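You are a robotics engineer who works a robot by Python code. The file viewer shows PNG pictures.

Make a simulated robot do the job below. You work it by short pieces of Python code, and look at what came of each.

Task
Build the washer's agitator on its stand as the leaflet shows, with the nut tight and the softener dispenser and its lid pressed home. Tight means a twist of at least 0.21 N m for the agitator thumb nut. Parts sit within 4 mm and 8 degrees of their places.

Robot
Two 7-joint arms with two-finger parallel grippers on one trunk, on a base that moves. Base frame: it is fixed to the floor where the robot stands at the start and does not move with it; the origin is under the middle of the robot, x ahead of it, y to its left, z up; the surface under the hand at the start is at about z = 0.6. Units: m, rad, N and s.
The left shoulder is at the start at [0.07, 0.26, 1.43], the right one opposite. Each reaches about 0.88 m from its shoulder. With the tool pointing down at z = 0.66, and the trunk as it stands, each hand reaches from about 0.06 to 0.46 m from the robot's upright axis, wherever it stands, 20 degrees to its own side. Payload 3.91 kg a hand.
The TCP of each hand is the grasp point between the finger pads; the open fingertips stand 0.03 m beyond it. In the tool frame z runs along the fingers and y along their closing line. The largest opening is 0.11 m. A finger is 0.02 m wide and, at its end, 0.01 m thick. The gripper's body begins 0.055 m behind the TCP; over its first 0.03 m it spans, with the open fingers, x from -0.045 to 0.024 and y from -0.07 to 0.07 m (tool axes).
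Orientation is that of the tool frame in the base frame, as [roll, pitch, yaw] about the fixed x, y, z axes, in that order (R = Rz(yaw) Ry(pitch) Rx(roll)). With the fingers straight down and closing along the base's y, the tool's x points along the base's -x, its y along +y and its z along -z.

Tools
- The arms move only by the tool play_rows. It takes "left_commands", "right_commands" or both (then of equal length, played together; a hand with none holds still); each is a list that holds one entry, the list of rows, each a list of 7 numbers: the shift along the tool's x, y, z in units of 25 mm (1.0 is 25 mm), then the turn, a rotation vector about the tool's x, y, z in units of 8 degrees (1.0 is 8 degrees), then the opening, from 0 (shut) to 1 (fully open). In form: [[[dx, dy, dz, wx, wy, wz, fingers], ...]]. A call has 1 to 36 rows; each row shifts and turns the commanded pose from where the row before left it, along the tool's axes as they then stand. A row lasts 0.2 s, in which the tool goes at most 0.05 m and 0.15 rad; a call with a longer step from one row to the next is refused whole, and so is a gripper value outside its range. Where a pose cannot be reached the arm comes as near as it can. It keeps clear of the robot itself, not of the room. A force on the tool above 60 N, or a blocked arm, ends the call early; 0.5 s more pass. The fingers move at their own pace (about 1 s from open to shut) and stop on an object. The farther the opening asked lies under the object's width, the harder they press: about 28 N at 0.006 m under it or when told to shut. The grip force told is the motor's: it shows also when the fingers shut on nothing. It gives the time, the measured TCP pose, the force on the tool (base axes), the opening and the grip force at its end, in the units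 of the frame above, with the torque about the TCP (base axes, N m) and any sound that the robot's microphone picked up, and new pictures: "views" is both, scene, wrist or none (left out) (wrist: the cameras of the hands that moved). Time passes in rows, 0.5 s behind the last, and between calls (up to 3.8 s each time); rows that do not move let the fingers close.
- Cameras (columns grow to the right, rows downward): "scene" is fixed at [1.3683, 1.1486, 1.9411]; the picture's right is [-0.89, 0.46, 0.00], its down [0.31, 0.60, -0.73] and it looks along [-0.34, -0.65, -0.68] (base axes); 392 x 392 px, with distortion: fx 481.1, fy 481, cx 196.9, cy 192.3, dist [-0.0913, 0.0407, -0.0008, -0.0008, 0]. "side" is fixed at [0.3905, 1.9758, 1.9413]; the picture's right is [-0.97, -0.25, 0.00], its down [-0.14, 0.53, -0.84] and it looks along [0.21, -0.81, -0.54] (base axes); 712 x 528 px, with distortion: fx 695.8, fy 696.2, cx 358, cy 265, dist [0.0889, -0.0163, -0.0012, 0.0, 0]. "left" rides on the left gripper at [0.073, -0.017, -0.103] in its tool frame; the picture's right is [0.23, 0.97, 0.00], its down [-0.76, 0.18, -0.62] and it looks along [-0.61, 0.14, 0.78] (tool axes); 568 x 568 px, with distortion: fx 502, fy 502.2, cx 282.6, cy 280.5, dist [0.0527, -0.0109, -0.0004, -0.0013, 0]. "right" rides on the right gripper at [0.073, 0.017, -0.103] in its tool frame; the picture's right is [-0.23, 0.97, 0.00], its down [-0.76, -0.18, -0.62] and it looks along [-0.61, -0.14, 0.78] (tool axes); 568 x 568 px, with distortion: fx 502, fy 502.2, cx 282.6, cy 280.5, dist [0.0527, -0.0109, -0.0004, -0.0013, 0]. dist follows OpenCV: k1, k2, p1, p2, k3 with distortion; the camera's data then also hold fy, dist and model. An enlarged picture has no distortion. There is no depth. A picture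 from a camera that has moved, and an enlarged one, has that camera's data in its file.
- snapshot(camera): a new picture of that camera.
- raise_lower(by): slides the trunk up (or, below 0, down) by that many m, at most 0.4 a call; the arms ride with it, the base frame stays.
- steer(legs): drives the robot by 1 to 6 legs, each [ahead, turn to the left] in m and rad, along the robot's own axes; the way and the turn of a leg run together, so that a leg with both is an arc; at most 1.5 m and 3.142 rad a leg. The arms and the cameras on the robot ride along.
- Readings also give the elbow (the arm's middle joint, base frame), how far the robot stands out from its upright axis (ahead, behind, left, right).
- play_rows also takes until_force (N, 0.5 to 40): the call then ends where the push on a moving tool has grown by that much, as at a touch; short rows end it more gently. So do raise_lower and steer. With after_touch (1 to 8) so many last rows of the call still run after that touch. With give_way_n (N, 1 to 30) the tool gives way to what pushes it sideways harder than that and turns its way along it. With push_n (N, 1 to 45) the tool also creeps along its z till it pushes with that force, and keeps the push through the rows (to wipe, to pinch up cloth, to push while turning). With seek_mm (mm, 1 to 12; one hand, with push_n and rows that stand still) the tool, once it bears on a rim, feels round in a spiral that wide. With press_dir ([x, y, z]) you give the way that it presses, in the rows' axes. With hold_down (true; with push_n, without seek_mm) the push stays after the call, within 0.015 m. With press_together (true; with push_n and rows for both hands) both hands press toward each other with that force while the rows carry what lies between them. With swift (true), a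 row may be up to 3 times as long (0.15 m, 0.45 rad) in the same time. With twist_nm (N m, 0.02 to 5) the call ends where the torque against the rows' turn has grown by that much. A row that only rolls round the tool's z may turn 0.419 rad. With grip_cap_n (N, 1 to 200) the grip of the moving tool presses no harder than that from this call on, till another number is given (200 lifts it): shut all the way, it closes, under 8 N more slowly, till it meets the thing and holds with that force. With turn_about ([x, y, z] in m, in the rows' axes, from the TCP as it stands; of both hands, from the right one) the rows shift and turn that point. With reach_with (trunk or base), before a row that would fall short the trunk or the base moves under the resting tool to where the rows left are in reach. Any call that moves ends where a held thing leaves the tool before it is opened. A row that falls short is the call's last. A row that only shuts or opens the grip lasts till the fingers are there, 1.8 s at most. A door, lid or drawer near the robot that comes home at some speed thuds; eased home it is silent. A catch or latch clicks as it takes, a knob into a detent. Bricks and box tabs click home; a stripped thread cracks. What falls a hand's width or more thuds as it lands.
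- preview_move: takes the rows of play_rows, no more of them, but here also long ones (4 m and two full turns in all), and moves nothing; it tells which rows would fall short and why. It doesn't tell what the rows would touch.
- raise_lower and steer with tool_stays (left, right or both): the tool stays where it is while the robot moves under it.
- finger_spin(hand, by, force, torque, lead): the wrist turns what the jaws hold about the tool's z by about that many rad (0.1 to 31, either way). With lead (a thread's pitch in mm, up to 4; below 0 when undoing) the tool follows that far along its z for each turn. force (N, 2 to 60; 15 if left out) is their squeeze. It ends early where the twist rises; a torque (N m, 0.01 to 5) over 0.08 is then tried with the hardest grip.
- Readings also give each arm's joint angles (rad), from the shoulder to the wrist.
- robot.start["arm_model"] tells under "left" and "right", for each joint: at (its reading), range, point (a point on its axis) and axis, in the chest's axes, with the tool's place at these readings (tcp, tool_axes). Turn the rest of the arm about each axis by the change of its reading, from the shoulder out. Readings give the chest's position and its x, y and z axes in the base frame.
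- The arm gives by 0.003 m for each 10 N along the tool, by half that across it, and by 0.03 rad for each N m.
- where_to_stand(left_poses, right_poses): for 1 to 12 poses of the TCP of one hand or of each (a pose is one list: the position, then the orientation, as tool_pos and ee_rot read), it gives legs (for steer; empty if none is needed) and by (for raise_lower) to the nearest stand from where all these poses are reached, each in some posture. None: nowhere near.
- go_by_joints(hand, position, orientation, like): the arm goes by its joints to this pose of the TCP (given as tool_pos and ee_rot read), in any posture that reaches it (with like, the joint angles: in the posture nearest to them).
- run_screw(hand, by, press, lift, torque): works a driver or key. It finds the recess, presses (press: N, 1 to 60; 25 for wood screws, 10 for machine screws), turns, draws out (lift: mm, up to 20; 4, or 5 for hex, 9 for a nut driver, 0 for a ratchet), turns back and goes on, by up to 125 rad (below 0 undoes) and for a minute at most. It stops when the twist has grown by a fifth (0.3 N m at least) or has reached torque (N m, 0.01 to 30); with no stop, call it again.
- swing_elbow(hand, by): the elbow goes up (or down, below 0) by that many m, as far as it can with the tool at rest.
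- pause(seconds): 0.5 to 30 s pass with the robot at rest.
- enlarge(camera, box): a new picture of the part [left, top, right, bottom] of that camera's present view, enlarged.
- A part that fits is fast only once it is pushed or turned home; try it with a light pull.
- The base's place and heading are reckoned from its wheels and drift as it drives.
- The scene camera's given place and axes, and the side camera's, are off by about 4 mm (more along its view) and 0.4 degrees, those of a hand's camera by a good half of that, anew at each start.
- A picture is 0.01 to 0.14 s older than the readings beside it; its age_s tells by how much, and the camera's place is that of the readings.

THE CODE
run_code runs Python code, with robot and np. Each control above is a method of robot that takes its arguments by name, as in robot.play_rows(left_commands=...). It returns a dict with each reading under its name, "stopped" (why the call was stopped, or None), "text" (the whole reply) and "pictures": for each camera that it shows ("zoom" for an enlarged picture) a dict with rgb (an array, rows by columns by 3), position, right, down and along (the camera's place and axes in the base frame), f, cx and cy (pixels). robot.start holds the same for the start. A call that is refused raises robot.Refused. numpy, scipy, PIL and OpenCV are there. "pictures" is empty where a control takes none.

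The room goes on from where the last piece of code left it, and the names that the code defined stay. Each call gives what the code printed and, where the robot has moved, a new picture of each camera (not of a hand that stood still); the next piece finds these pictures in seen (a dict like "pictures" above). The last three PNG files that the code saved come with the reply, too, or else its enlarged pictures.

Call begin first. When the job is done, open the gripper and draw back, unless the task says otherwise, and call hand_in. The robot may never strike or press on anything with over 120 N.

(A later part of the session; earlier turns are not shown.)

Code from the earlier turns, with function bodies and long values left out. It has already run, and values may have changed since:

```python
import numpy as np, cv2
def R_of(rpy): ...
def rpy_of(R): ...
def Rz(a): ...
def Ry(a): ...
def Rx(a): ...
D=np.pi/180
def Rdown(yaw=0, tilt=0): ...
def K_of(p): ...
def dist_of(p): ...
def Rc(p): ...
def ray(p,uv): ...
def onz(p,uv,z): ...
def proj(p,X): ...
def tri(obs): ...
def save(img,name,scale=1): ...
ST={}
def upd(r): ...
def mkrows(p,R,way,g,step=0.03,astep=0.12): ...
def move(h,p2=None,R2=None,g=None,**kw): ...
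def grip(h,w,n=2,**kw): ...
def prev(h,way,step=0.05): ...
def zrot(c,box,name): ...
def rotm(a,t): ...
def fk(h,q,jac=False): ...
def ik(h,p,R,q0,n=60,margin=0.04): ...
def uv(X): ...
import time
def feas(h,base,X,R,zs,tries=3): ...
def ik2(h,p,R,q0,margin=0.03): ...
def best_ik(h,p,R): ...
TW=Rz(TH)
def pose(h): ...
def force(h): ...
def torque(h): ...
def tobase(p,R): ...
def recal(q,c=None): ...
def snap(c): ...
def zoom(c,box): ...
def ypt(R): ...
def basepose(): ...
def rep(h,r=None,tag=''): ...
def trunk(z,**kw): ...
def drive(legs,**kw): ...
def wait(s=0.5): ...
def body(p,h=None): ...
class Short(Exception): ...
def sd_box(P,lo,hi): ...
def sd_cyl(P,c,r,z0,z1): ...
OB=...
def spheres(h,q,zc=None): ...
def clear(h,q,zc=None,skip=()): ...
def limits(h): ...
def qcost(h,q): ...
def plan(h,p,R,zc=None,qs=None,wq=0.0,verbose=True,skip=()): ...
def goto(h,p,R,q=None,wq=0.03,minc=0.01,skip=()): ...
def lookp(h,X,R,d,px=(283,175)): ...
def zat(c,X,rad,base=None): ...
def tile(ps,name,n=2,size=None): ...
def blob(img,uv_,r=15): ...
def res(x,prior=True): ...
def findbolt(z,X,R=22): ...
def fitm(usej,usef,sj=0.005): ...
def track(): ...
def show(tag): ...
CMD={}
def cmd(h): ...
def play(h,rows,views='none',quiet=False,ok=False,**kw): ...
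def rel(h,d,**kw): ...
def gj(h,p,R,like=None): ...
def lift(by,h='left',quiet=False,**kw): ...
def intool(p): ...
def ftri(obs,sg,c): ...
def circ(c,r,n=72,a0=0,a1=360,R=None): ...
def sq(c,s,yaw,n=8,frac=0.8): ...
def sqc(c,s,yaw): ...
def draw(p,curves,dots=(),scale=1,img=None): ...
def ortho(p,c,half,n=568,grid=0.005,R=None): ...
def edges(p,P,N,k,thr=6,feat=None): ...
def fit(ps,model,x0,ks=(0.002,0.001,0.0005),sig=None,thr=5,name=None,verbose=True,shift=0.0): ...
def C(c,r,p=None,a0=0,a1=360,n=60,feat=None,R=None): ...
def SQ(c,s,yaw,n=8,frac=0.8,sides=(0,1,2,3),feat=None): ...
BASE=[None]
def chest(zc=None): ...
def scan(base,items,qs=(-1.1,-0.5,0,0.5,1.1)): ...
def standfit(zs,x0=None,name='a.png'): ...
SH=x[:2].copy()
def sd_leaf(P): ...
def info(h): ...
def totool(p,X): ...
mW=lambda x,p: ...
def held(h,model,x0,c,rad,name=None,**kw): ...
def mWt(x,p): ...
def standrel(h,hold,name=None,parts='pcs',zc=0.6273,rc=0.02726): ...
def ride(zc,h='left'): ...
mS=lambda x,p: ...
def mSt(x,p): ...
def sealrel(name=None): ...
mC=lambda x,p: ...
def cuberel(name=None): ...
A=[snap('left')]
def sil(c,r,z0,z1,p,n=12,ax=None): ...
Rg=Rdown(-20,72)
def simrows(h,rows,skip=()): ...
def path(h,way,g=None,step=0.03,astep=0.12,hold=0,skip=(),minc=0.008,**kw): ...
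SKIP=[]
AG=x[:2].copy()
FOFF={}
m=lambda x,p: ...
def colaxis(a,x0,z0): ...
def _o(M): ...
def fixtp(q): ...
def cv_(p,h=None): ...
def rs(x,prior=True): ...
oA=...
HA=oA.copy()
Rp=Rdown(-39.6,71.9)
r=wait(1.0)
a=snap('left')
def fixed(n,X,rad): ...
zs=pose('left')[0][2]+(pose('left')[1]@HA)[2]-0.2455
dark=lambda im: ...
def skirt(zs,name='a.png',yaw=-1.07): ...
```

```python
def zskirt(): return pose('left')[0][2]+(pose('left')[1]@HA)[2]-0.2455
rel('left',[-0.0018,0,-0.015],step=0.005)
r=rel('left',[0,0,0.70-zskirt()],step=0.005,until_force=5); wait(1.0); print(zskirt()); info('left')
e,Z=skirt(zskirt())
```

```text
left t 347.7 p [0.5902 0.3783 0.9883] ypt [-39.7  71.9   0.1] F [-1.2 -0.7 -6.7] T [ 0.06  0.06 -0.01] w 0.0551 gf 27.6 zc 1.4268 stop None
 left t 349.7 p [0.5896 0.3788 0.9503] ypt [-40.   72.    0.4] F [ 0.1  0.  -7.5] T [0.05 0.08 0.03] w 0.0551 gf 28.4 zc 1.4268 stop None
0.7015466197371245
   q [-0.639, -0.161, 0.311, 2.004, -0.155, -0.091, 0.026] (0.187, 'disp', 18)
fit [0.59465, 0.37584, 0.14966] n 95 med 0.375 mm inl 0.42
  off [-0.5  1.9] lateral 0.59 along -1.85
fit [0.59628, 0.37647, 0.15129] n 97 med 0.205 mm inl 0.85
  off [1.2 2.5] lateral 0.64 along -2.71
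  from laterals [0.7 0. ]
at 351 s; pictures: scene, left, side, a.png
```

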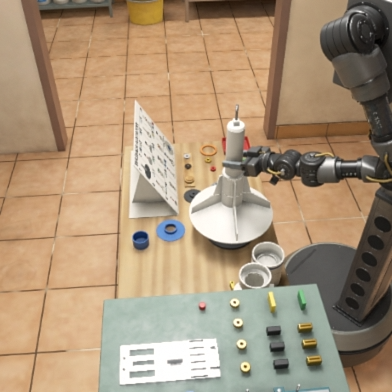

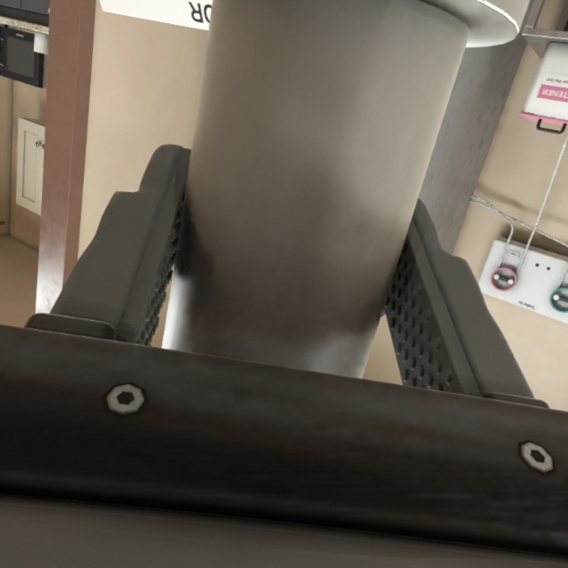

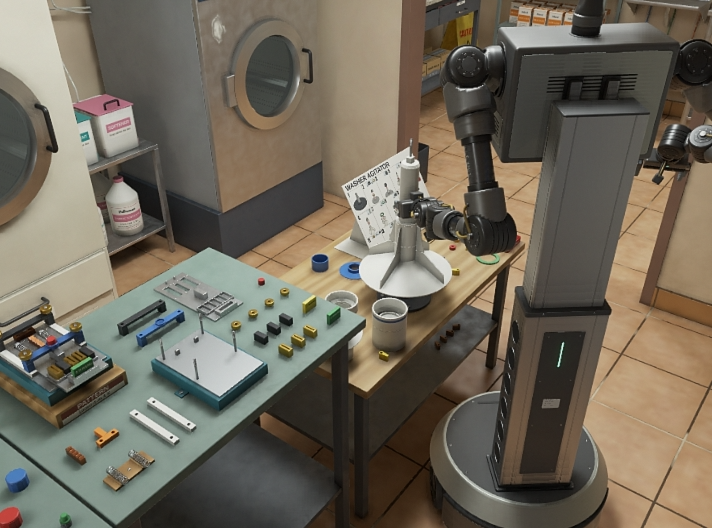

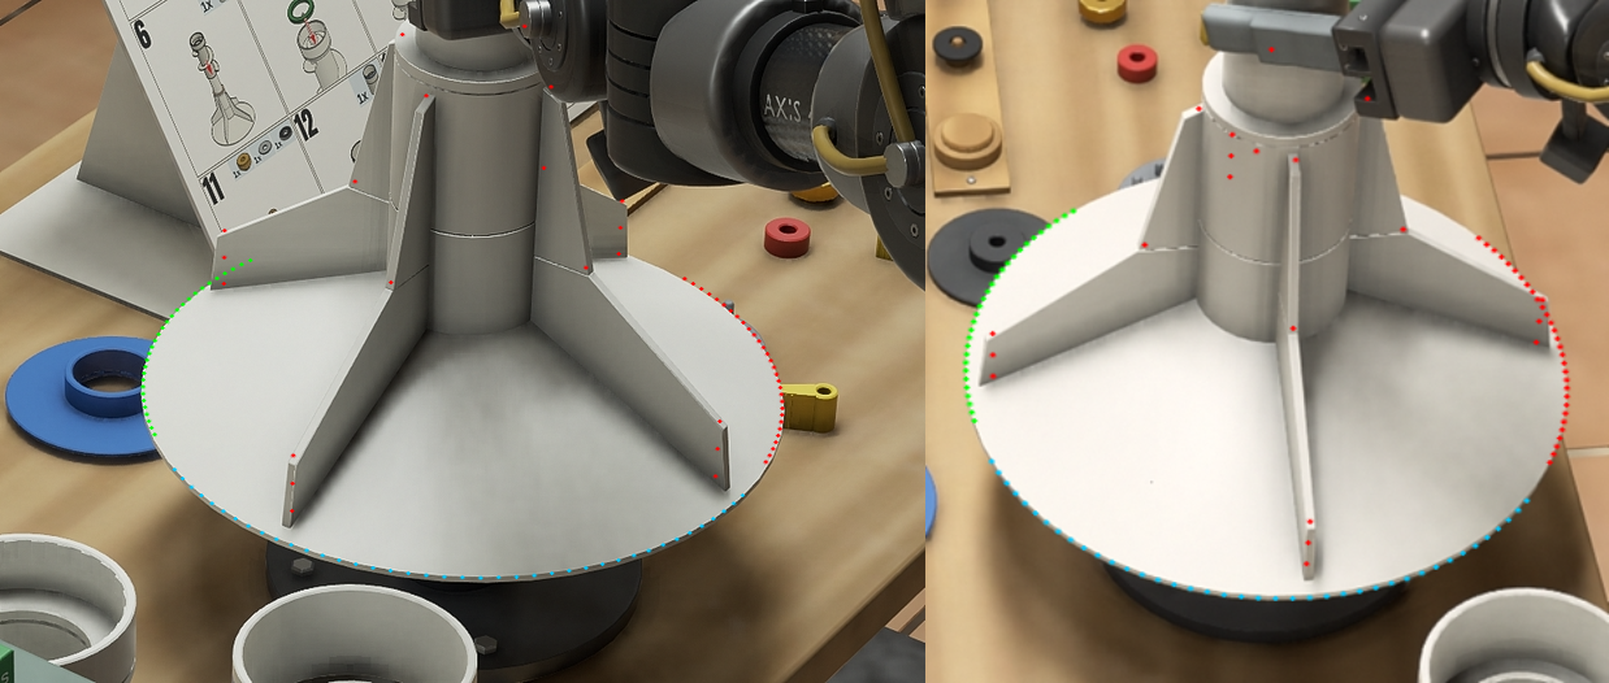

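```python
r=rel('left',[-0.0003,-0.0003,0.612-zskirt()],step=0.004,until_force=9); r=wait(1.0); rep('left',r); print(zskirt()); info('left')
e,Z=skirt(zskirt())
```

```text
left t 355.8 p [0.5901 0.3772 0.8687] ypt [-39.9  72.    0.1] F [ 0.3  0.6 -5.1] T [-0.03 -0.09  0.  ] w 0.0552 gf 27.6 zc 1.4267 stop stopped in row 23 (left hand): the force on the tool changed by as much as was asked; the commanded pose now lies on the row's line, as far along as the tool got
   > stopped in row 23 (left hand): the force on the tool changed by as much as was asked; the commanded pose now lies on the row's line, as far along as the tool got
 left t 356.8 p [0.5901 0.377  0.8687] ypt [-40.   71.8   0.3] F [-0.5 -0.1 -4.3] T [ 0.04 -0.01 -0.01] w 0.0552 gf 27.9 zc 1.4268 stop None
   > left_mean force: [-0.07, 0.09, -4.68]
   > right_mean force: [0.11, -0.05, -0.2]
0.6197466197371246
   q [-0.552, -0.133, 0.304, 1.681, -0.136, 0.14, -0.012] (0.121, 'disp', 18)
fit [0.59339, 0.3769, 0.14955] n 85 med 0.452 mm inl 0.33
  off [-1.7  3. ] lateral 0.06 along -3.41
fit [0.59505, 0.37687, 0.15103] n 93 med 0.232 mm inl 0.62
  off [-0.1  2.9] lateral -0.65 along -2.85
  from laterals [-0.5  0.9]
at 357 s; pictures: scene, left, side, a.png
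```

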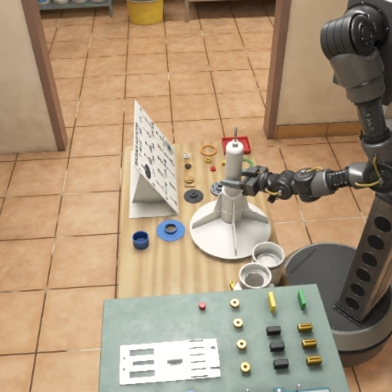

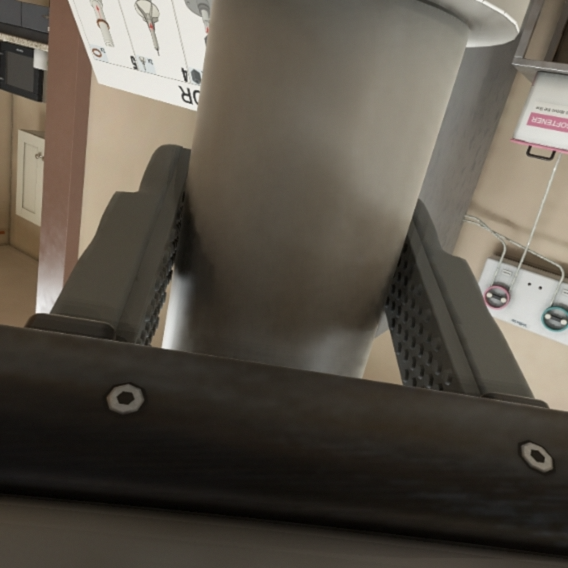

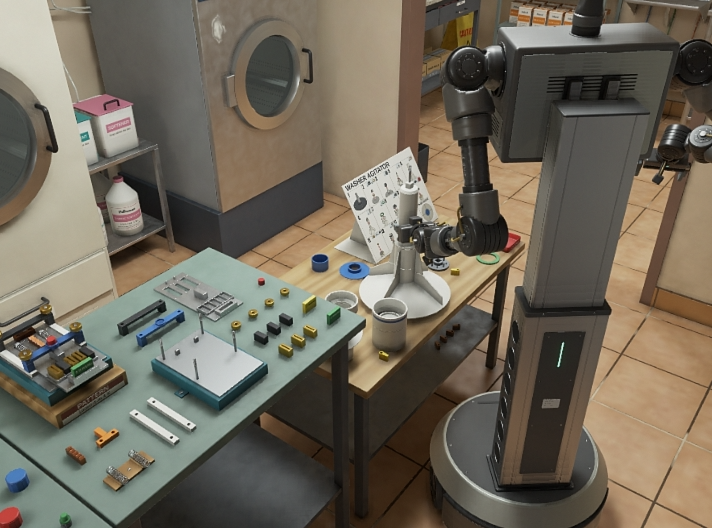

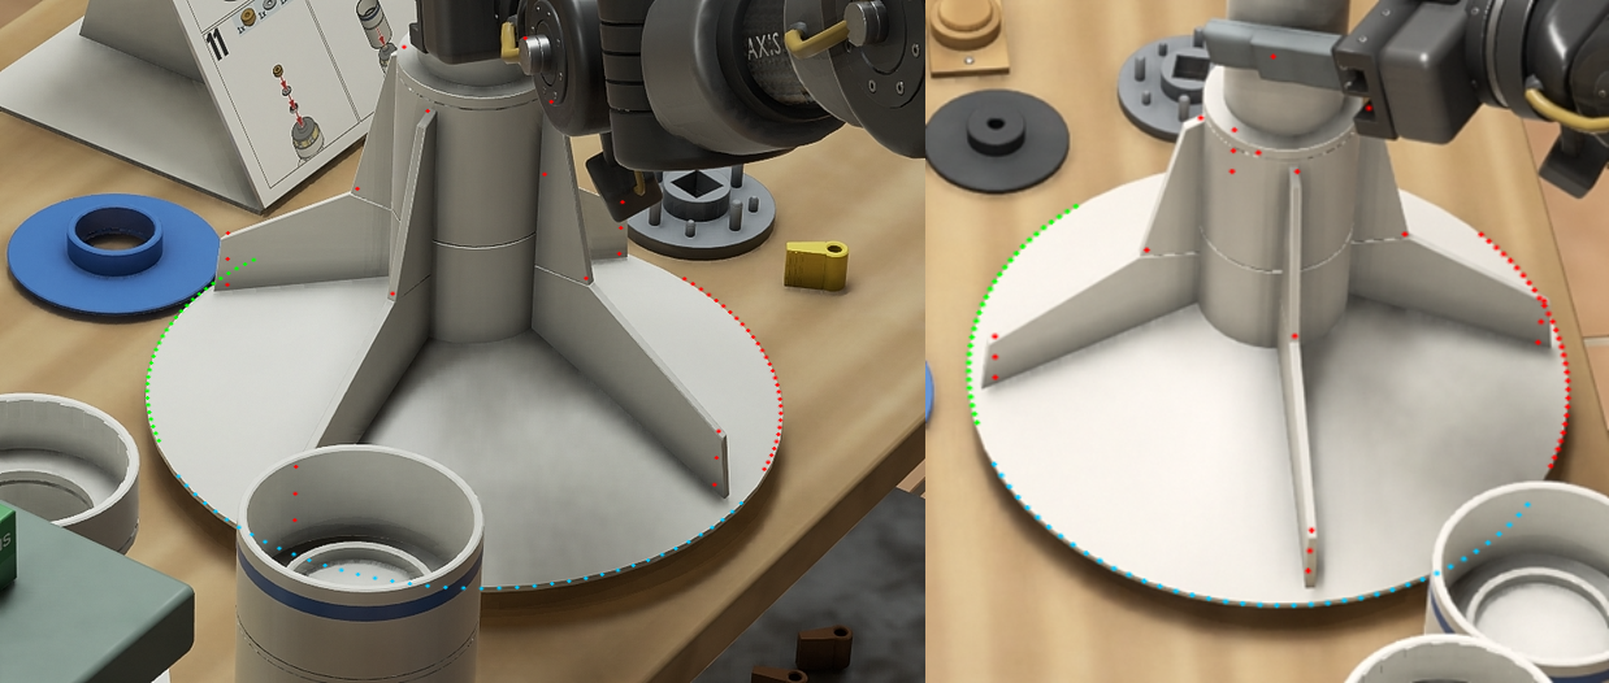

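```python
r=rel('left',[0,0,-0.005],step=0.001,until_force=12); print(zskirt())
def twistz(h,ang,about,n=4,**kw):
    p,R=cmd(h); Q=Rz(ang*D); c=np.array([about[0],about[1],p[2]])
    return path(h,[(c+Rz(ang*D*k/n)@(p-c),Rz(ang*D*k/n)@R) for k in range(1,n+1)],**kw)
p0,R0_=cmd('left')
r=twistz('left',4,SH,n=8,twist_nm=0.4); print(torque('left'))
move('left',p0,R0_,astep=0.02)
r=twistz('left',-4,SH,n=8,twist_nm=0.4); print(torque('left'))
move('left',p0,R0_,astep=0.02); r=wait(); rep('left',r); print(zskirt())
```

```text
left t 358.6 p [0.5887 0.3791 0.8678] ypt [-39.4  72.2  -0.5] F [ 1.3 -0.4 -4. ] T [-0.16 -0.03  0.02] w 0.0552 gf 27.6 zc 1.4251 stop stopped in row 5 (left hand): the force on the tool changed by as much as was asked; the commanded pose now lies on the row's line, as far along as the tool got
   > stopped in row 5 (left hand): the force on the tool changed by as much as was asked; the commanded pose now lies on the row's line, as far along as the tool got
0.6188908296122633
 left t 360.5 p [0.5893 0.378  0.8668] ypt [-36.2  71.8   0.7] F [-0.2  1.1 -3.5] T [ 0.13  0.   -0.01] w 0.0552 gf 28.0 zc 1.4251 stop None
[ 0.13    0.0009 -0.01  ]
 left t 361.7 p [0.5896 0.3781 0.8667] ypt [-39.9  71.9   0.4] F [ 0.1 -0.7 -6.2] T [0.03 0.03 0.02] w 0.0552 gf 27.6 zc 1.4251 stop None
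 left t 363.5 p [0.5896 0.38   0.8679] ypt [-43.7  71.8   0.1] F [-0.3  0.9 -2.9] T [-0.    0.05  0.  ] w 0.0552 gf 27.7 zc 1.4262 stop None
[-0.0011  0.0538  0.    ]
 left t 364.7 p [0.5905 0.3765 0.8673] ypt [-40.3  72.    0.4] F [ 0.3 -0.2 -4.3] T [-0.01  0.01  0.04] w 0.0552 gf 27.8 zc 1.4262 stop None
 left t 365.2 p [0.5903 0.3765 0.8673] ypt [-40.3  72.    0.5] F [-0.3 -0.4 -3.3] T [0.   0.   0.02] w 0.0552 gf 28.0 zc 1.4262 stop None
   > left_mean force: [0.41, -0.14, -5.02]
   > right_mean force: [-0.02, -0.24, -0.19]
0.6183642188807223
at 365 s; pictures: scene, side
```

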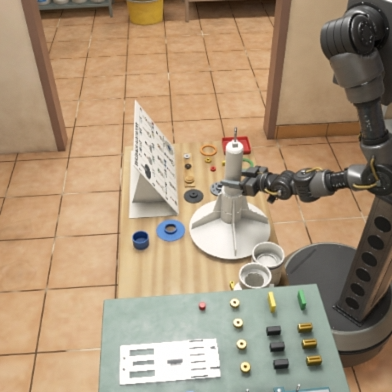

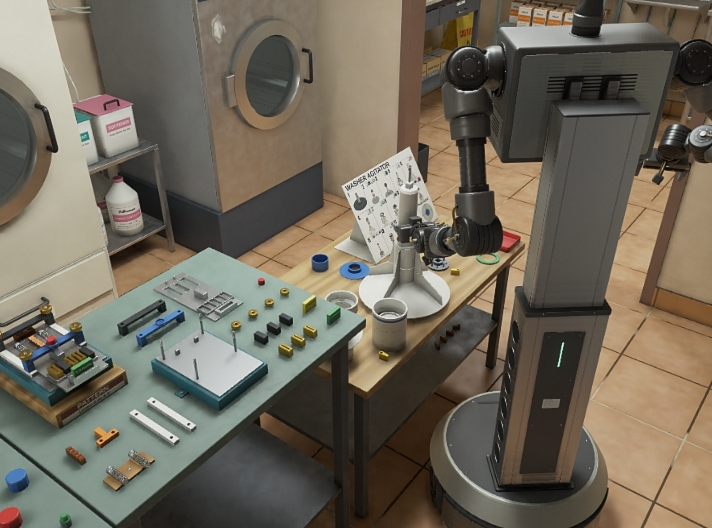

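```python
r=twistz('left',11,SH,n=22,twist_nm=0.3); print(torque('left')); y1=ypt(pose('left')[1])[0]
move('left',p0,R0_,astep=0.02)
r=twistz('left',-11,SH,n=22,twist_nm=0.3); print(torque('left')); y2=ypt(pose('left')[1])[0]
move('left',p0,R0_,astep=0.02); r=wait(); rep('left',r); print(zskirt(),y1,y2)
```

```text
left t 368.7 p [0.5872 0.3772 0.868 ] ypt [-34.4  71.8   1. ] F [ 0.5  1.7 -4.5] T [ 0.01  0.   -0.16] w 0.0552 gf 28.3 zc 1.4267 stop stopped in row 16 (left hand): the torque grew by the amount asked; the commanded pose is now the measured one
   > stopped in row 16 (left hand): the torque grew by the amount asked; the commanded pose is now the measured one
[ 0.0092  0.0039 -0.16  ]
 left t 370.5 p [0.5889 0.3815 0.8674] ypt [-39.8  72.1   0.1] F [ 0.1  1.2 -3.9] T [0.18 0.06 0.01] w 0.0552 gf 27.2 zc 1.4267 stop None
 left t 374.9 p [0.5902 0.3802 0.8673] ypt [-46.6  72.3  -0.3] F [-1.8  0.4 -4.4] T [0.03 0.01 0.22] w 0.0552 gf 27.6 zc 1.4267 stop stopped in row 18 (left hand): the torque grew by the amount asked; the commanded pose is now the measured one
   > stopped in row 18 (left hand): the torque grew by the amount asked; the commanded pose is now the measured one
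[0.0276 0.0117 0.22  ]
 left t 376.8 p [0.5899 0.3792 0.8671] ypt [-39.4  72.1  -0.6] F [-0.1 -0.3 -7.5] T [0.04 0.03 0.  ] w 0.0552 gf 27.7 zc 1.4267 stop None
 left t 377.3 p [0.5898 0.379  0.8672] ypt [-39.3  72.2  -0.8] F [ 0.   0.4 -7.4] T [0.07 0.07 0.  ] w 0.0552 gf 28.2 zc 1.4267 stop None
   > left_mean force: [-0.28, 0.12, -8.01]
   > right_mean force: [-0.18, -0.08, -0.33]
0.6182855995230847 -34.38703184200383 -46.64832865780343
at 377 s; pictures: scene, side
```

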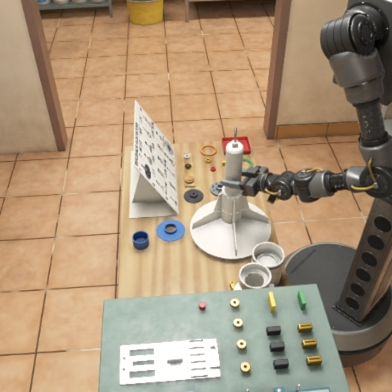

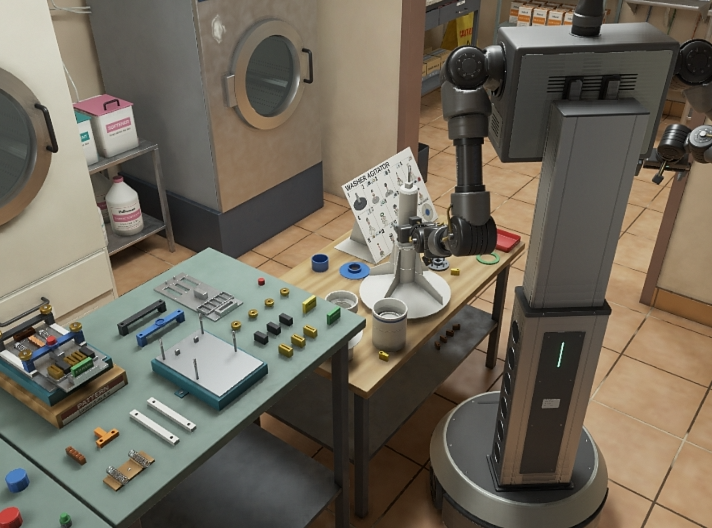

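```python
twistz('left',-1.0,SH,n=2)
r=rel('left',[0,0,-0.003],step=0.001,until_force=6)
grip('left',0.11,4)
p,R=cmd('left'); move('left',p-0.07*R[:,2]+[0,0,0.01],R,step=0.01,skip=['shaft']); wait(); info('left')
a=snap('left')
OB.pop('shaft')
OB.update({'agi':('c',SH,0.03,0.6,1.0),'agis':('c',SH,0.012,0.6,1.072),'agi2':('c',SH,0.15,0.6,0.665),'agi3':('c',SH,0.06,0.6,0.81)})
e,Z=skirt(0.616)
z=zat('side',[*SH,0.85],0.25)
```

```text
left t 378.1 p [0.5898 0.3797 0.8671] ypt [-40.6  72.1  -0.5] F [ 0.6  0.2 -6.7] T [ 0.05 -0.08  0.02] w 0.0552 gf 27.4 zc 1.4267 stop None
 left t 379.3 p [0.59   0.3795 0.8668] ypt [-40.8  72.1  -0.2] F [-0.1 -0.6 -3.6] T [ 0.06 -0.11 -0.02] w 0.0552 gf 27.9 zc 1.4267 stop stopped in row 3 (left hand): the force on the tool changed by as much as was asked; the commanded pose now lies on the row's line, as far along as the tool got
   > stopped in row 3 (left hand): the force on the tool changed by as much as was asked; the commanded pose now lies on the row's line, as far along as the tool got
 left t 381.6 p [0.5903 0.3784 0.8664] ypt [-41.1  72.1   0. ] F [-0.4  0.  -0.2] T [ 0.02 -0.03 -0.02] w 0.1099 gf 0.1 zc 1.4259 stop None
   > left_mean force: [-0.09, 0.05, -0.34]
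   > right_mean force: [-0.12, 0.06, 0.01]
 left t 383.6 p [0.5399 0.4231 0.899 ] ypt [-40.9  72.1  -0. ] F [-0.   0.1 -0.3] T [-0.01 -0.03  0.01] w 0.1099 gf 0.0 zc 1.4259 stop None
   q [-0.761, -0.072, 0.183, 1.831, -0.026, 0.188, 0.065] (0.126, 'disp', 18)
fit [0.59561, 0.37376, 0.1501] n 87 med 0.361 mm inl 0.41
  off [ 0.5 -0.2] lateral 0.34 along 0.43
fit [0.59389, 0.3746, 0.15149] n 95 med 0.215 mm inl 0.71
  off [-1.2  0.7] lateral -1.32 along -0.39
  from laterals [-0.9  2.1]
at 384 s; pictures: scene, left, side, a.png
```

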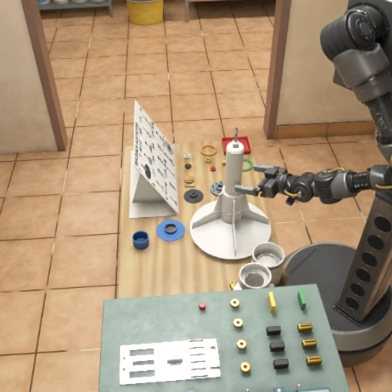

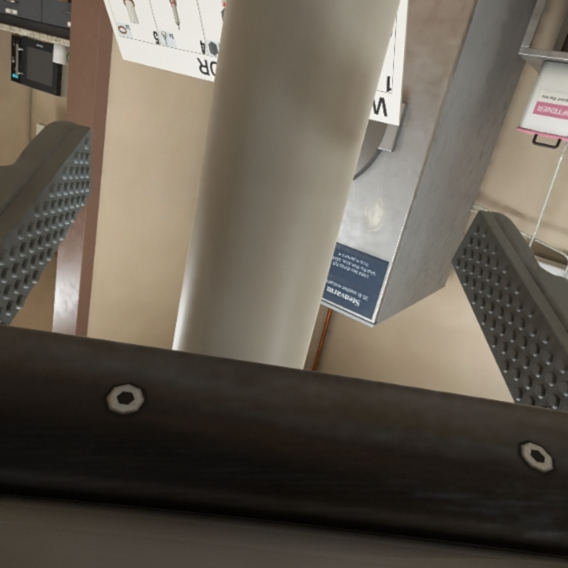

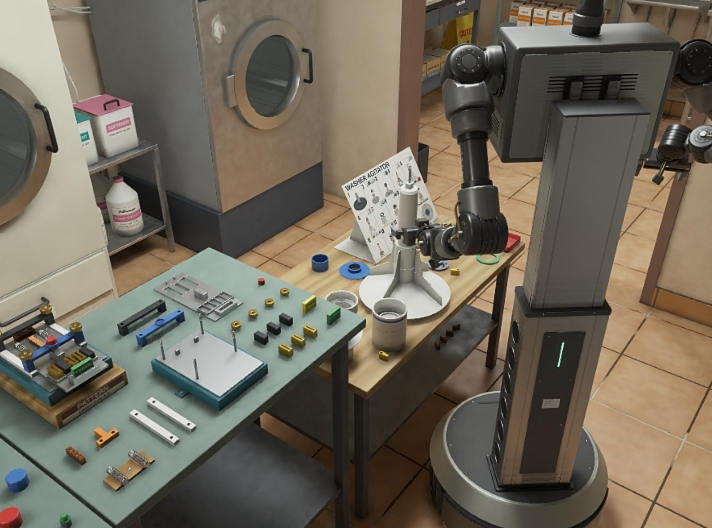

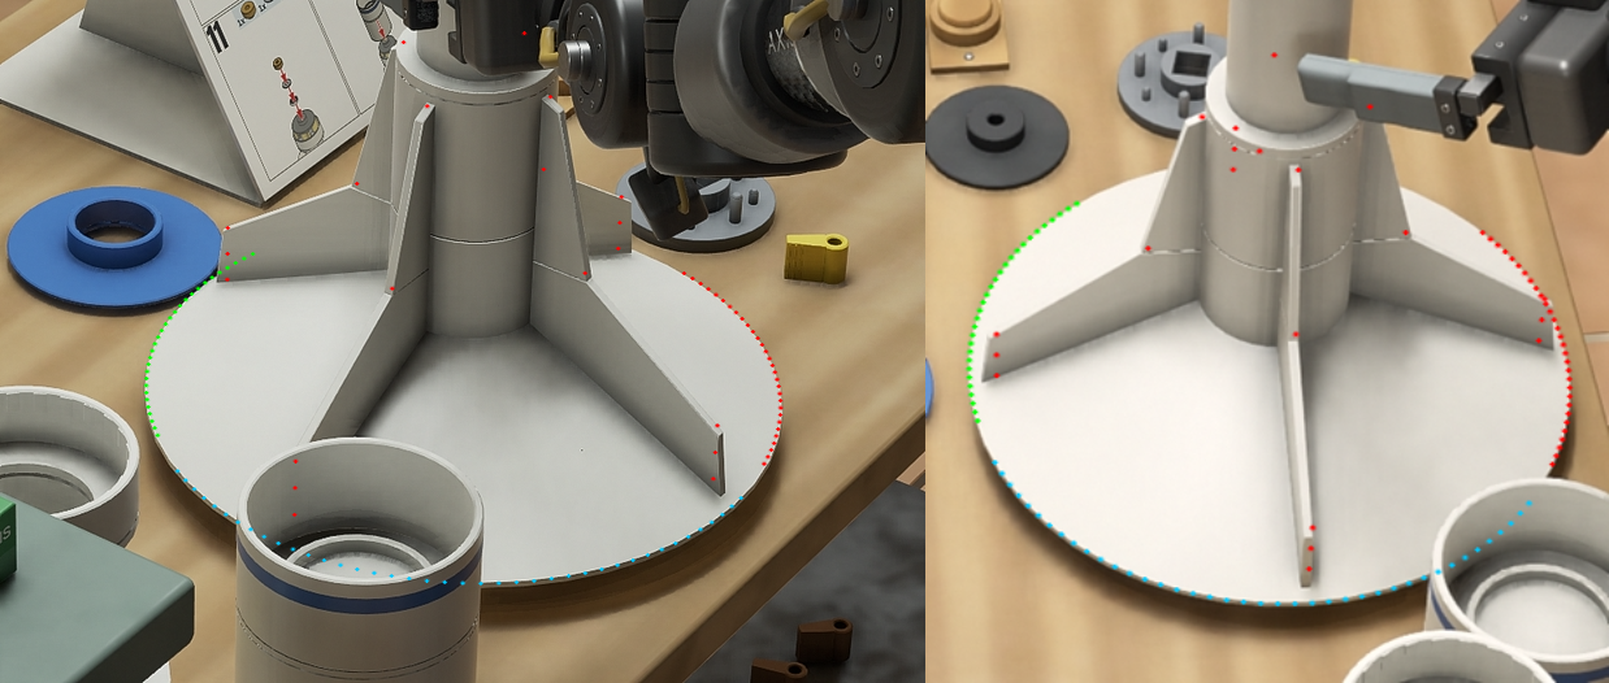

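```python
sk=('agi','agis','agi3')
def items(yl=-30,yr=30):
    return [('topL','left',[*SH,1.06],Rdown(yl),(1.3,1.43),sk),('topR','right',[*SH,1.06],Rdown(yr),(1.3,1.43),sk),('topR11','right',[*SH,1.12],Rdown(yr),(1.3,1.43),sk),('topL12','left',[*SH,1.23],Rdown(yl),(1.3,1.43),sk),
     ('steel','right',[0.72,-0.065,0.645],Rdown(0),(0.95,1.05)),('cover','right',[0.71,0.165,0.64],Rdown(0),(0.95,1.05)),('dog4','left',[0.63,0.61,0.64],Rdown(0),(1.05,1.15),('auger',)),('ringT','right',[0.62,-0.135,0.625],Rdown(95,58),(1.0,1.15),('table',))]
t0=time.time()
for b in [(0.03,0.374,0),(0.0,0.374,0),(0.05,0.25,20)]: scan(b,items(),qs=(-1.2,0,1.2))
print(time.time()-t0)
```

```text
base (0.03, 0.374, 0)
  topL       1.30:0.68/-1.2  1.43:0.72/-1.2
  topR       1.30:0.68/-1.2  1.43:0.72/-1.2
  topR11     1.30:0.70/-1.2  1.43:0.68/-1.2
  topL12     1.30:0.77/-1.2  1.43:0.69/-1.2
  steel      0.95:0.60/-0.0  1.05:0.13/+0.0
  cover      0.95:0.89/-1.3  1.05:0.33/+0.0
  dog4       1.05:1.35/-1.2  1.15:1.03/-0.0
  ringT      1.00:----------  1.15:----------
base (0.0, 0.374, 0)
  topL       1.30:0.86/-1.3  1.43:0.91/-1.3
  topR       1.30:0.86/-1.3  1.43:0.91/-1.3
  topR11     1.30:0.80/-1.2  1.43:0.81/-1.3
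  topL12     1.30:0.96/-1.2  1.43:0.81/-1.2
  steel      0.95:0.23/-0.0  1.05:----------
  cover      0.95:0.71/+0.0  1.05:0.22/+0.0
  dog4       1.05:1.44/-1.3  1.15:0.98/-0.0
  ringT      1.00:----------  1.15:----------
base (0.05, 0.25, 20)
  topL       1.30:1.00/-1.2  1.43:1.29/-1.3
  topR       1.30:0.84/-1.2  1.43:0.68/-1.2
  topR11     1.30:0.86/-1.2  1.43:0.76/-1.2
  topL12     1.30:1.27/-1.2  1.43:1.00/-1.2
  steel      0.95:0.58/-1.2  1.05:0.56/-1.2
  cover      0.95:0.82/-1.2  1.05:0.62/-1.2
  dog4       1.05:1.23/+0.0  1.15:1.17/-0.0
  ringT      1.00:0.10/-0.2  1.15:0.13/-0.0
8.096266984939575
at 384 s; pictures: none, as the robot has not moved
```

```python
print(onz(A[0],(283,175),0.6) if False else '')
for n,X in (('cup',[0.922,0.396,0.655]),('cupUp',[0.922,0.396,0.74]),('lid',[0.83,0.345,0.635]),('lidUp',[0.83,0.345,0.72]),('stage1',[0.75,0.58,0.64]),('stage2',[0.76,0.70,0.655])):
    print(n)
    for zc in (1.08,1.16,1.24,1.32): plan('left',X,Rdown(-60,0),zc)
```

```text
cup
plan left zc 1.08 cost 0.37 [ 1.52  0.89 -2.31  0.97 -0.86  0.38  1.65] (0.051, 'leaf', 10)
plan left zc 1.16 cost 0.12 [ 0.59  0.5   0.52  0.73 -0.65 -1.46 -0.21] (0.03, 'agi', 3)
no solution 1.24
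no solution 1.32
cupUp
plan left zc 1.08 cost 1.08 [ 1.83  0.92 -2.55  1.16 -0.9   0.43  1.73] (0.051, 'leaf', 10)
plan left zc 1.16 cost 0.52 [ 1.24  0.93 -1.56  0.79 -1.25  0.04  1.29] (0.051, 'leaf', 10)
plan left zc 1.24 cost 0.13 [ 0.59  0.49  0.54  0.76 -0.65 -1.48 -0.22] (0.028, 'agi', 3)
no solution 1.32
lid
plan left zc 1.08 cost 0.61 [ 1.41  0.94 -2.01  1.32 -0.99  0.04  1.84] (0.009, 'leaf', 10)
plan left zc 1.16 cost 0.54 [ 1.2   0.84 -1.96  1.1  -0.87  0.06  1.75] (0.009, 'leaf', 10)
plan left zc 1.24 cost 0.41 [ 0.43  0.35  0.35  0.8  -0.57 -1.28 -0.07] (0.009, 'leaf', 10)
no solution 1.32
lidUp
plan left zc 1.08 cost 0.44 [ 1.61  1.01 -2.01  1.47 -1.17  0.06  1.89] (0.029, 'leaf', 12)
plan left zc 1.16 cost 0.40 [ 1.25  0.97 -1.68  1.29 -1.16 -0.07  1.74] (0.029, 'leaf', 12)
plan left zc 1.24 cost 0.69 [ 1.41  0.75 -2.48  1.19 -0.57  0.21  2.03] (0.029, 'leaf', 12)
plan left zc 1.32 cost 0.16 [ 0.44  0.39  0.3   0.78 -0.7  -1.25  0.07] (0.018, 'agi', 3)
stage1
plan left zc 1.08 cost 0.27 [-0.48  1.49 -0.12  1.82 -1.   -0.21  1.59] (0.049, 'agi2', 10)
plan left zc 1.16 cost 0.20 [ 1.18  1.38 -2.21  1.66 -0.56 -0.14  1.64] (0.049, 'agi2', 10)
plan left zc 1.24 cost 0.09 [ 0.61  1.23 -1.67  1.39 -0.52 -0.12  1.53] (0.049, 'agi2', 10)
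plan left zc 1.32 cost 0.06 [ 0.04  0.22  0.95  1.05 -0.3  -1.24 -0.83] (0.049, 'agi2', 10)
stage2
plan left zc 1.08 cost 0.11 [-0.66  1.91 -0.8   1.76 -0.09  0.08  1.65] (0.028, 'greenleg', 18)
plan left zc 1.16 cost 0.39 [-0.96  1.39  0.12  1.53 -0.73 -0.07  1.24] (0.028, 'greenleg', 18)
plan left zc 1.24 cost 0.09 [-0.24  1.3  -0.71  1.27 -0.59 -0.02  1.18] (0.028, 'greenleg', 18)
plan left zc 1.32 cost 0.06 [ 0.1   1.1  -1.18  0.91 -0.45  0.12  1.16] (0.028, 'greenleg', 18)
at 384 s; pictures: none, as the robot has not moved
```

```python
p,R=cmd('left'); move('left',p+[-0.02,0.02,0.04],R)
drive([[-0.11,0]]); CMD.clear()
b=basepose()
bb=plan('left',body([0.20,0.30,0.88]),Rdown(b[2],5))
goto('left',body([0.20,0.30,0.88]),Rdown(b[2],5),q=bb[1],minc=0.04); print(ST['stands out'],ST['left_elbow'])
S=spheres('left',ST['left_joint angles']); print((np.linalg.norm(S[:,:2]-b[:2],axis=1)+S[:,3]).max())
for st in [(0.05,0.25,20),(0.05,0.28,12),(0.04,0.31,8)]:
    scan(st,[('ring95','right',[0.62,-0.135,0.625],Rdown(95,58),(1.0,1.1),('table',)),('ring80','right',[0.62,-0.135,0.625],Rdown(80,58),(1.0,1.1),('table',)),('up','right',[*SH,1.10],Rdown(30,58),(1.43,),sk),('dn','right',[*SH,0.83],Rdown(30,58),(1.2,1.43,),sk),('augP','left',[0.57,0.70,0.80],Rdown(10,70),(1.2,1.43),('auger',)),('augU','left',[*SH,1.30],Rdown(-20,70),(1.43,),sk)],qs=(-1.2,0,1.2))
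```

```text
left t 385.0 p [0.5192 0.4424 0.9388] ypt [-41.1  72.1   0.1] F [ 0.8  0.1 -0.1] T [-0.01  0.01  0.03] w 0.1099 gf 0.0 zc 1.4259 stop None
base [  0.0526   0.507  -51.3126] None
plan left zc None cost 0.32 [ 0.63  0.96 -1.82  2.18 -0.7  -1.05  2.36] (0.148, 'agis', 7)
 left t 390.5 p [0.411  0.5376 0.8799] ypt [-51.3   4.9   0.1] F [0.8 0.5 0.2] T [-0.01 -0.01 -0.01] w 0.1099 gf 0.1 zc 1.426 stop None
[0.406, 0.284, 0.622, 0.623] [0.8323, 0.4029, 1.219]
0.6570196386606078
base (0.05, 0.25, 20)
  ring95     1.00:0.10/-0.2  1.10:0.04/-0.0
  ring80     1.00:0.02/-0.1  1.10:0.02/-0.0
  up         1.43:0.12/+0.0
  dn         1.20:0.14/+0.8  1.43:0.08/+0.5
  augP       1.20:0.01/+0.0  1.43:0.43/+0.0
  augU       1.43:0.18/-0.4
base (0.05, 0.28, 12)
  ring95     1.00:0.11/-0.3  1.10:0.13/-0.0
  ring80     1.00:0.03/-0.2  1.10:0.03/-0.0
  up         1.43:0.08/+0.2
  dn         1.20:0.08/+0.4  1.43:0.08/+0.4
  augP       1.20:0.02/+0.0  1.43:0.04/+0.0
  augU       1.43:0.33/-0.8
base (0.04, 0.31, 8)
  ring95     1.00:0.17/-0.0  1.10:----------
  ring80     1.00:0.04/-0.3  1.10:0.09/-0.0
  up         1.43:0.05/+0.3
  dn         1.20:0.05/+0.3  1.43:0.07/+0.3
  augP       1.20:0.03/+0.2  1.43:0.05/+0.0
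  augU       1.43:0.27/-0.0
at 391 s; pictures: scene, right, left, side
```

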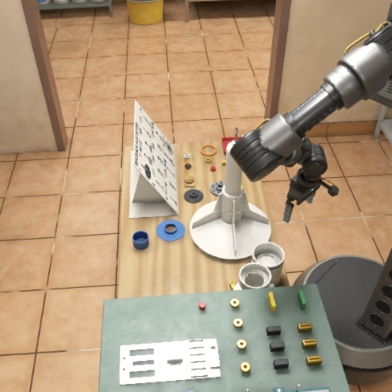

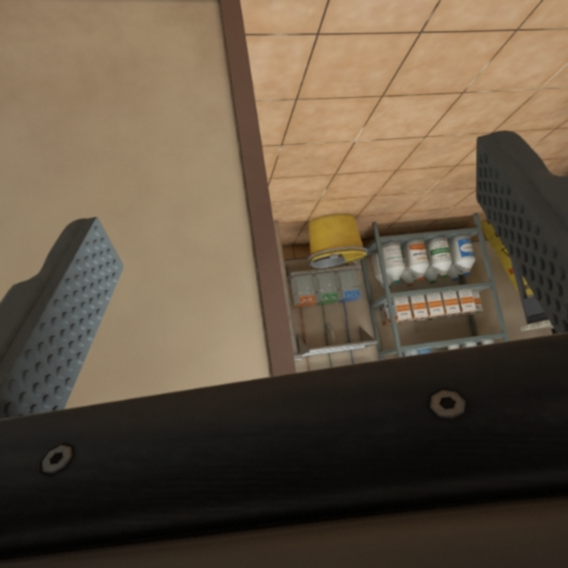

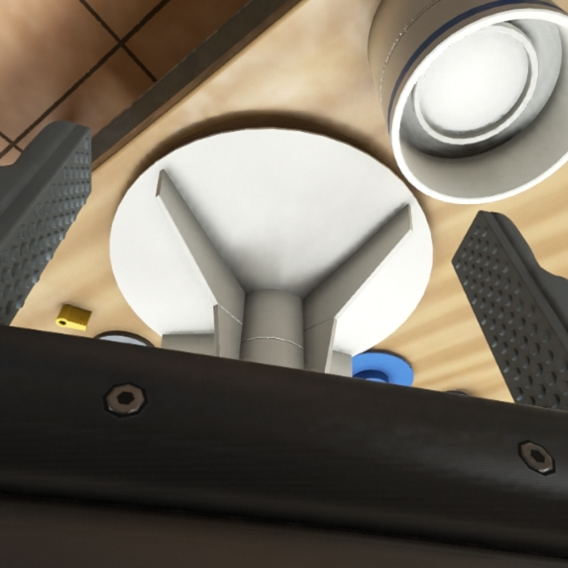

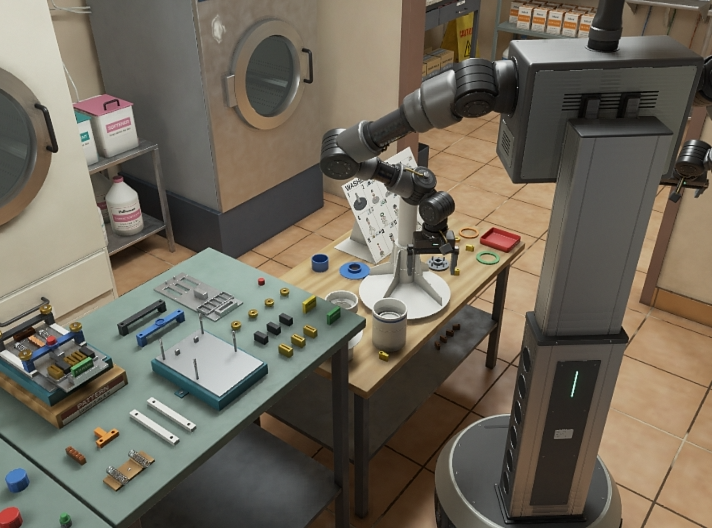

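```python
def simdrive(legs):
    b=basepose().copy(); best=(9,)
    try:
        for a,t in legs:
            for k in range(20):
                b[2]+=t/40; b[:2]+=a/20*np.array([np.cos(b[2]*D),np.sin(b[2]*D)]); b[2]+=t/40; BASE[0]=b.copy()
                for h in('left','right'): best=min(best,clear(h,ST[h+'_joint angles'])+(h,np.round(b,2).tolist()))
    finally: BASE[0]=None
    return best,b
st=(0.04,0.30,9)
scan(st,items()+[('dog3','left',[0.48,0.68,0.64],Rdown(0),(1.15,1.3),('auger','disp')),('dog4','left',[0.63,0.61,0.64],Rdown(0),(1.05,1.15),('auger','disp','agi2'))],qs=(-1.2,0,1.2))
b=basepose(); d=np.array(st[:2])-b[:2]; hd=np.degrees(np.arctan2(d[1],d[0]))
legs=[[0,hd-b[2]],[np.linalg.norm(d),0],[0,st[2]-hd]]; print(legs,simdrive(legs))
```

```text
base (0.04, 0.3, 9)
  topL       1.30:0.69/-1.2  1.43:0.69/-1.2
  topR       1.30:0.71/-1.2  1.43:0.83/-1.3
  topR11     1.30:0.72/-1.2  1.43:0.69/-1.2
  topL12     1.30:0.78/-1.2  1.43:0.69/-1.2
  steel      0.95:0.60/-1.3  1.05:0.50/+0.0
  cover      0.95:0.75/-1.3  1.05:0.63/+0.0
  dog4       1.05:1.43/-1.3  1.15:0.99/-0.0
  ringT      1.00:0.16/-0.0  1.15:----------
  dog3       1.15:0.48/-1.2  1.30:0.07/-0.0
  dog4       1.05:0.62/-1.3  1.15:0.18/-0.0
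[[0, np.float64(-42.17124813958983)], [np.float64(0.20733560674616244), 0], [0, np.float64(102.4838741680576)]] ((0.056, 'agis', 5, 'left', [0.05, 0.51, -78.72]), array([0.04, 0.3 , 9.  ]))
at 391 s; pictures: none, as the robot has not moved
```

```python
b=basepose(); p1=b[:2]-0.06*np.array([np.cos(b[2]*D),np.sin(b[2]*D)]); d=np.array(st[:2])-p1; hd=np.degrees(np.arctan2(d[1],d[0]))
legs=[[-0.06,0],[0,hd-b[2]],[np.linalg.norm(d),0],[0,st[2]-hd]]; s_=simdrive(legs); print(s_)
assert s_[0][0]>0.07
r=drive(legs); CMD.clear(); rep('left',r); rep('right')
```

```text
((0.057, 'agis', 5, 'left', [0.04, 0.3, -56.38]), array([0.04, 0.3 , 9.  ]))
Traceback (most recent call last):
  File "code81", line 4, in <module>
    assert s_[0][0]>0.07
           ^^^^^^^^^^^^^
AssertionError
at 391 s; pictures: none, as the robot has not moved
```

```python
b=basepose()
bb=plan('left',body([0.24,0.30,0.86]),Rdown(b[2],20),qs=(0,))
goto('left',body([0.24,0.30,0.86]),Rdown(b[2],20),q=bb[1],minc=0.04); print(ST['stands out'],ST['left_joint angles'])
s_=simdrive(legs); print(s_)
assert s_[0][0]>0.07
r=drive(legs); CMD.clear(); rep('left',r); rep('right')
```

```text
plan left zc None cost 0.09 [-0.46  0.72 -0.56  2.09  0.   -1.06  0.88] (0.146, 'auger', 15)
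 left t 393.1 p [0.4372 0.5074 0.8601] ypt [-51.5  20.    0.1] F [-0.3 -0.3  0.5] T [0.01 0.05 0.02] w 0.1099 gf 0.0 zc 1.4254 stop None
[0.406, 0.284, 0.58, 0.625] [-0.464, 0.723, -0.562, 2.091, 0.009, -1.063, 0.873]
((0.024, 'agis', 3, 'left', [0.04, 0.3, -84.4]), array([0.04, 0.3 , 9.  ]))
Traceback (most recent call last):
  File "code82", line 6, in <module>
    assert s_[0][0]>0.07
           ^^^^^^^^^^^^^
AssertionError
at 393 s; pictures: scene, left, side
```

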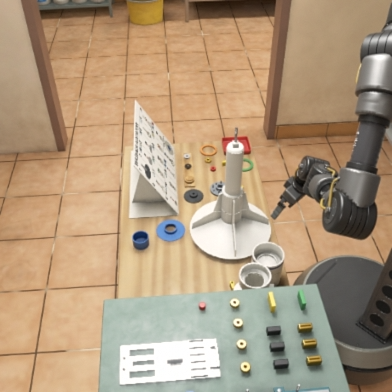

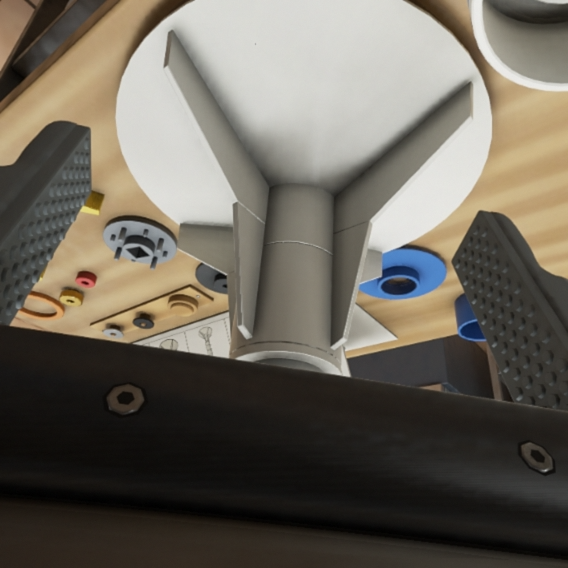

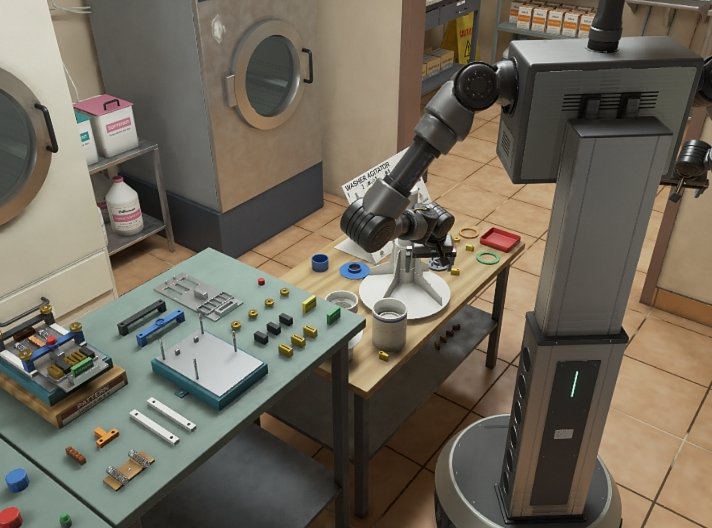

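```python
def goq(h,q,minc=0.03,skip=()):
    c,A=chest(); p,R,_=fk(h,np.array(q,float)); return goto(h,c+A@p,A@R,q=np.array(q,float),minc=minc,skip=skip)
QP=[-0.55,0.05,0,2.0,0,-1.25,0]
S=spheres('left',QP); b=basepose(); print((np.linalg.norm(S[:,:2]-b[:2],axis=1)+S[:,3]).max(),fk('left',QP)[0])
goq('left',QP); print(ST['stands out'],ST['left_joint angles'])
s_=simdrive(legs); print(s_)
assert s_[0][0]>0.07
r=drive(legs); CMD.clear(); rep('left',r); rep('right')
```

```text
0.43559822565192086 [ 0.2402  0.2809 -0.5925]
 left t 395.0 p [0.4215 0.4937 0.8325] ypt [-53.4  11.6   2.2] F [0.3 1.3 0.4] T [ 0.02 -0.04  0.03] w 0.1099 gf 0.2 zc 1.4264 stop None
[0.406, 0.284, 0.352, 0.623] [-0.55, 0.042, 0.024, 1.998, -0.051, -1.246, 0.024]
((0.095, 'agi', 14, 'left', [0.04, 0.3, -47.04]), array([0.04, 0.3 , 9.  ]))
base [  0.0127   0.5564 -82.2523] stopped in leg 2: the robot was blocked (the scanner: something stands in an arm's way); the commanded pose is now the measured one
 left t 401.7 p [0.3264 0.3535 0.8325] ypt [-84.2  11.6   2.6] F [ 0.7 -0.4  0.2] T [ 0.   -0.01  0.  ] w 0.1099 gf 0.0 zc 1.4262 stop stopped in leg 2: the robot was blocked (the scanner: something stands in an arm's way); the commanded pose is now the measured one
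   > stops so far: 1
   > stopped in leg 2: the robot was blocked (the scanner: something stands in an arm's way); the commanded pose is now the measured one
 right t 401.7 p [-0.3544  0.1413  1.0151] ypt [-102.6   39.8    0.1] F [ 0.3 -1.3 -0.5] T [0.02 0.04 0.02] w 0.1099 gf 0.1 zc 1.4262 stop stopped in leg 2: the robot was blocked (the scanner: something stands in an arm's way); the commanded pose is now the measured one
at 402 s; pictures: scene, right, left, side
```

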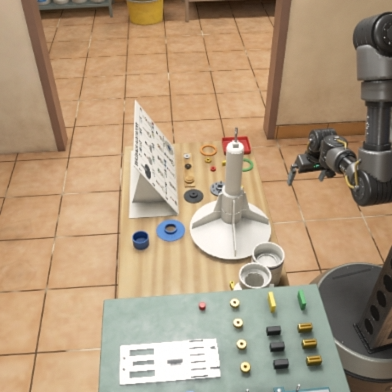

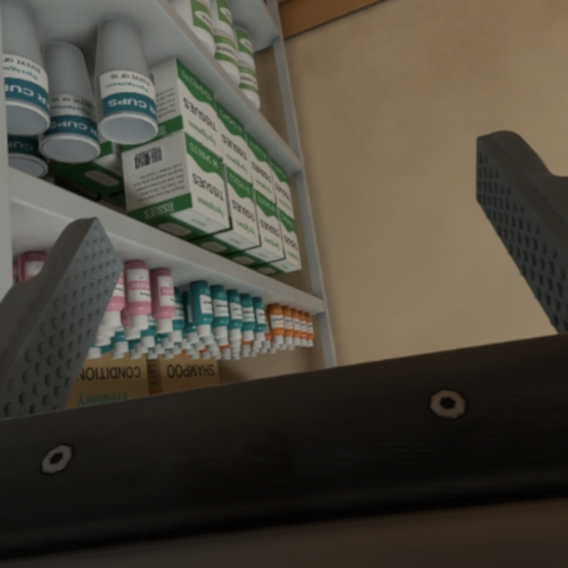

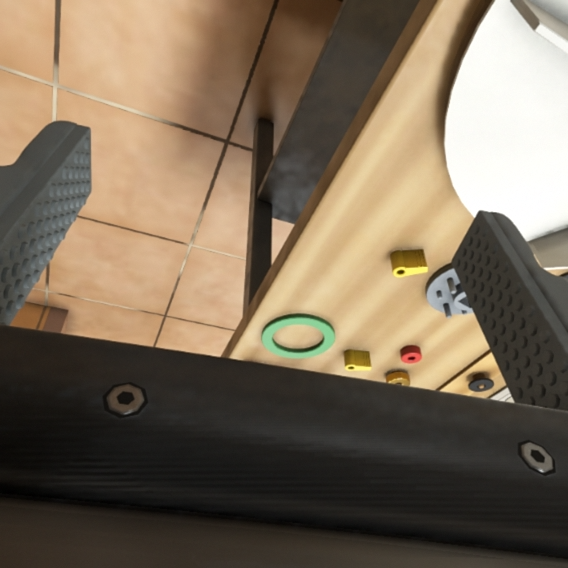

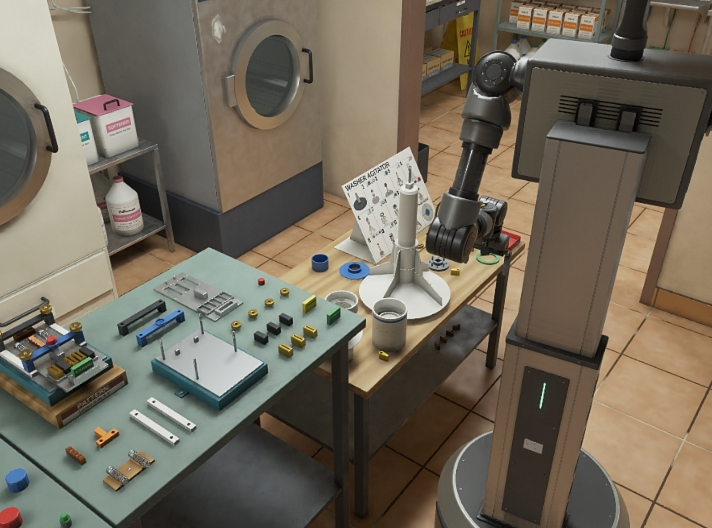

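```python
print(ST['right_elbow'],TW.T@np.array(ST['right_elbow'])); sh1=snap('right')
r=drive([[0,30]]); CMD.clear()
OB['shelf']=('b',[-1.2,-1.0,0],[-0.55,1.5,2.0])
print(clear('right',ST['right_joint angles']))
goq('right',QP); print(ST['stands out'],ST['right_joint angles'])
b=basepose(); d=np.array(st[:2])-b[:2]; hd=np.degrees(np.arctan2(d[1],d[0]))
legs=[[0,hd-b[2]],[np.linalg.norm(d),0],[0,st[2]-hd]]; s_=simdrive(legs); print(legs,s_)
save(sh1['rgb'][::-1,::-1],'a.png')
```

```text
[-0.287, 0.6626, 1.1853] [-0.5231  0.4978  1.1853]
base [  0.0129   0.5566 -51.4845] None
(0.061, 'shelf', 3)
 right t 405.9 p [-0.0575  0.1898  0.8341] ypt [-49.5  11.5  -2.4] F [-0.2 -0.8 -0.7] T [ 0.   -0.01  0.  ] w 0.1099 gf 0.0 zc 1.4258 stop None
   > stops so far: 1
[0.284, 0.284, 0.352, 0.352] [-0.55, 0.054, 0.005, 2.002, -0.023, -1.251, 0.019]
[[0, np.float64(-32.38240485302746)], [np.float64(0.2580280551198494), 0], [0, np.float64(92.98150977906064)]] ((0.094, 'agi', 14, 'left', [0.04, 0.3, -46.79]), array([0.04, 0.3 , 9.  ]))
at 406 s; pictures: scene, right, left, side, a.png
```

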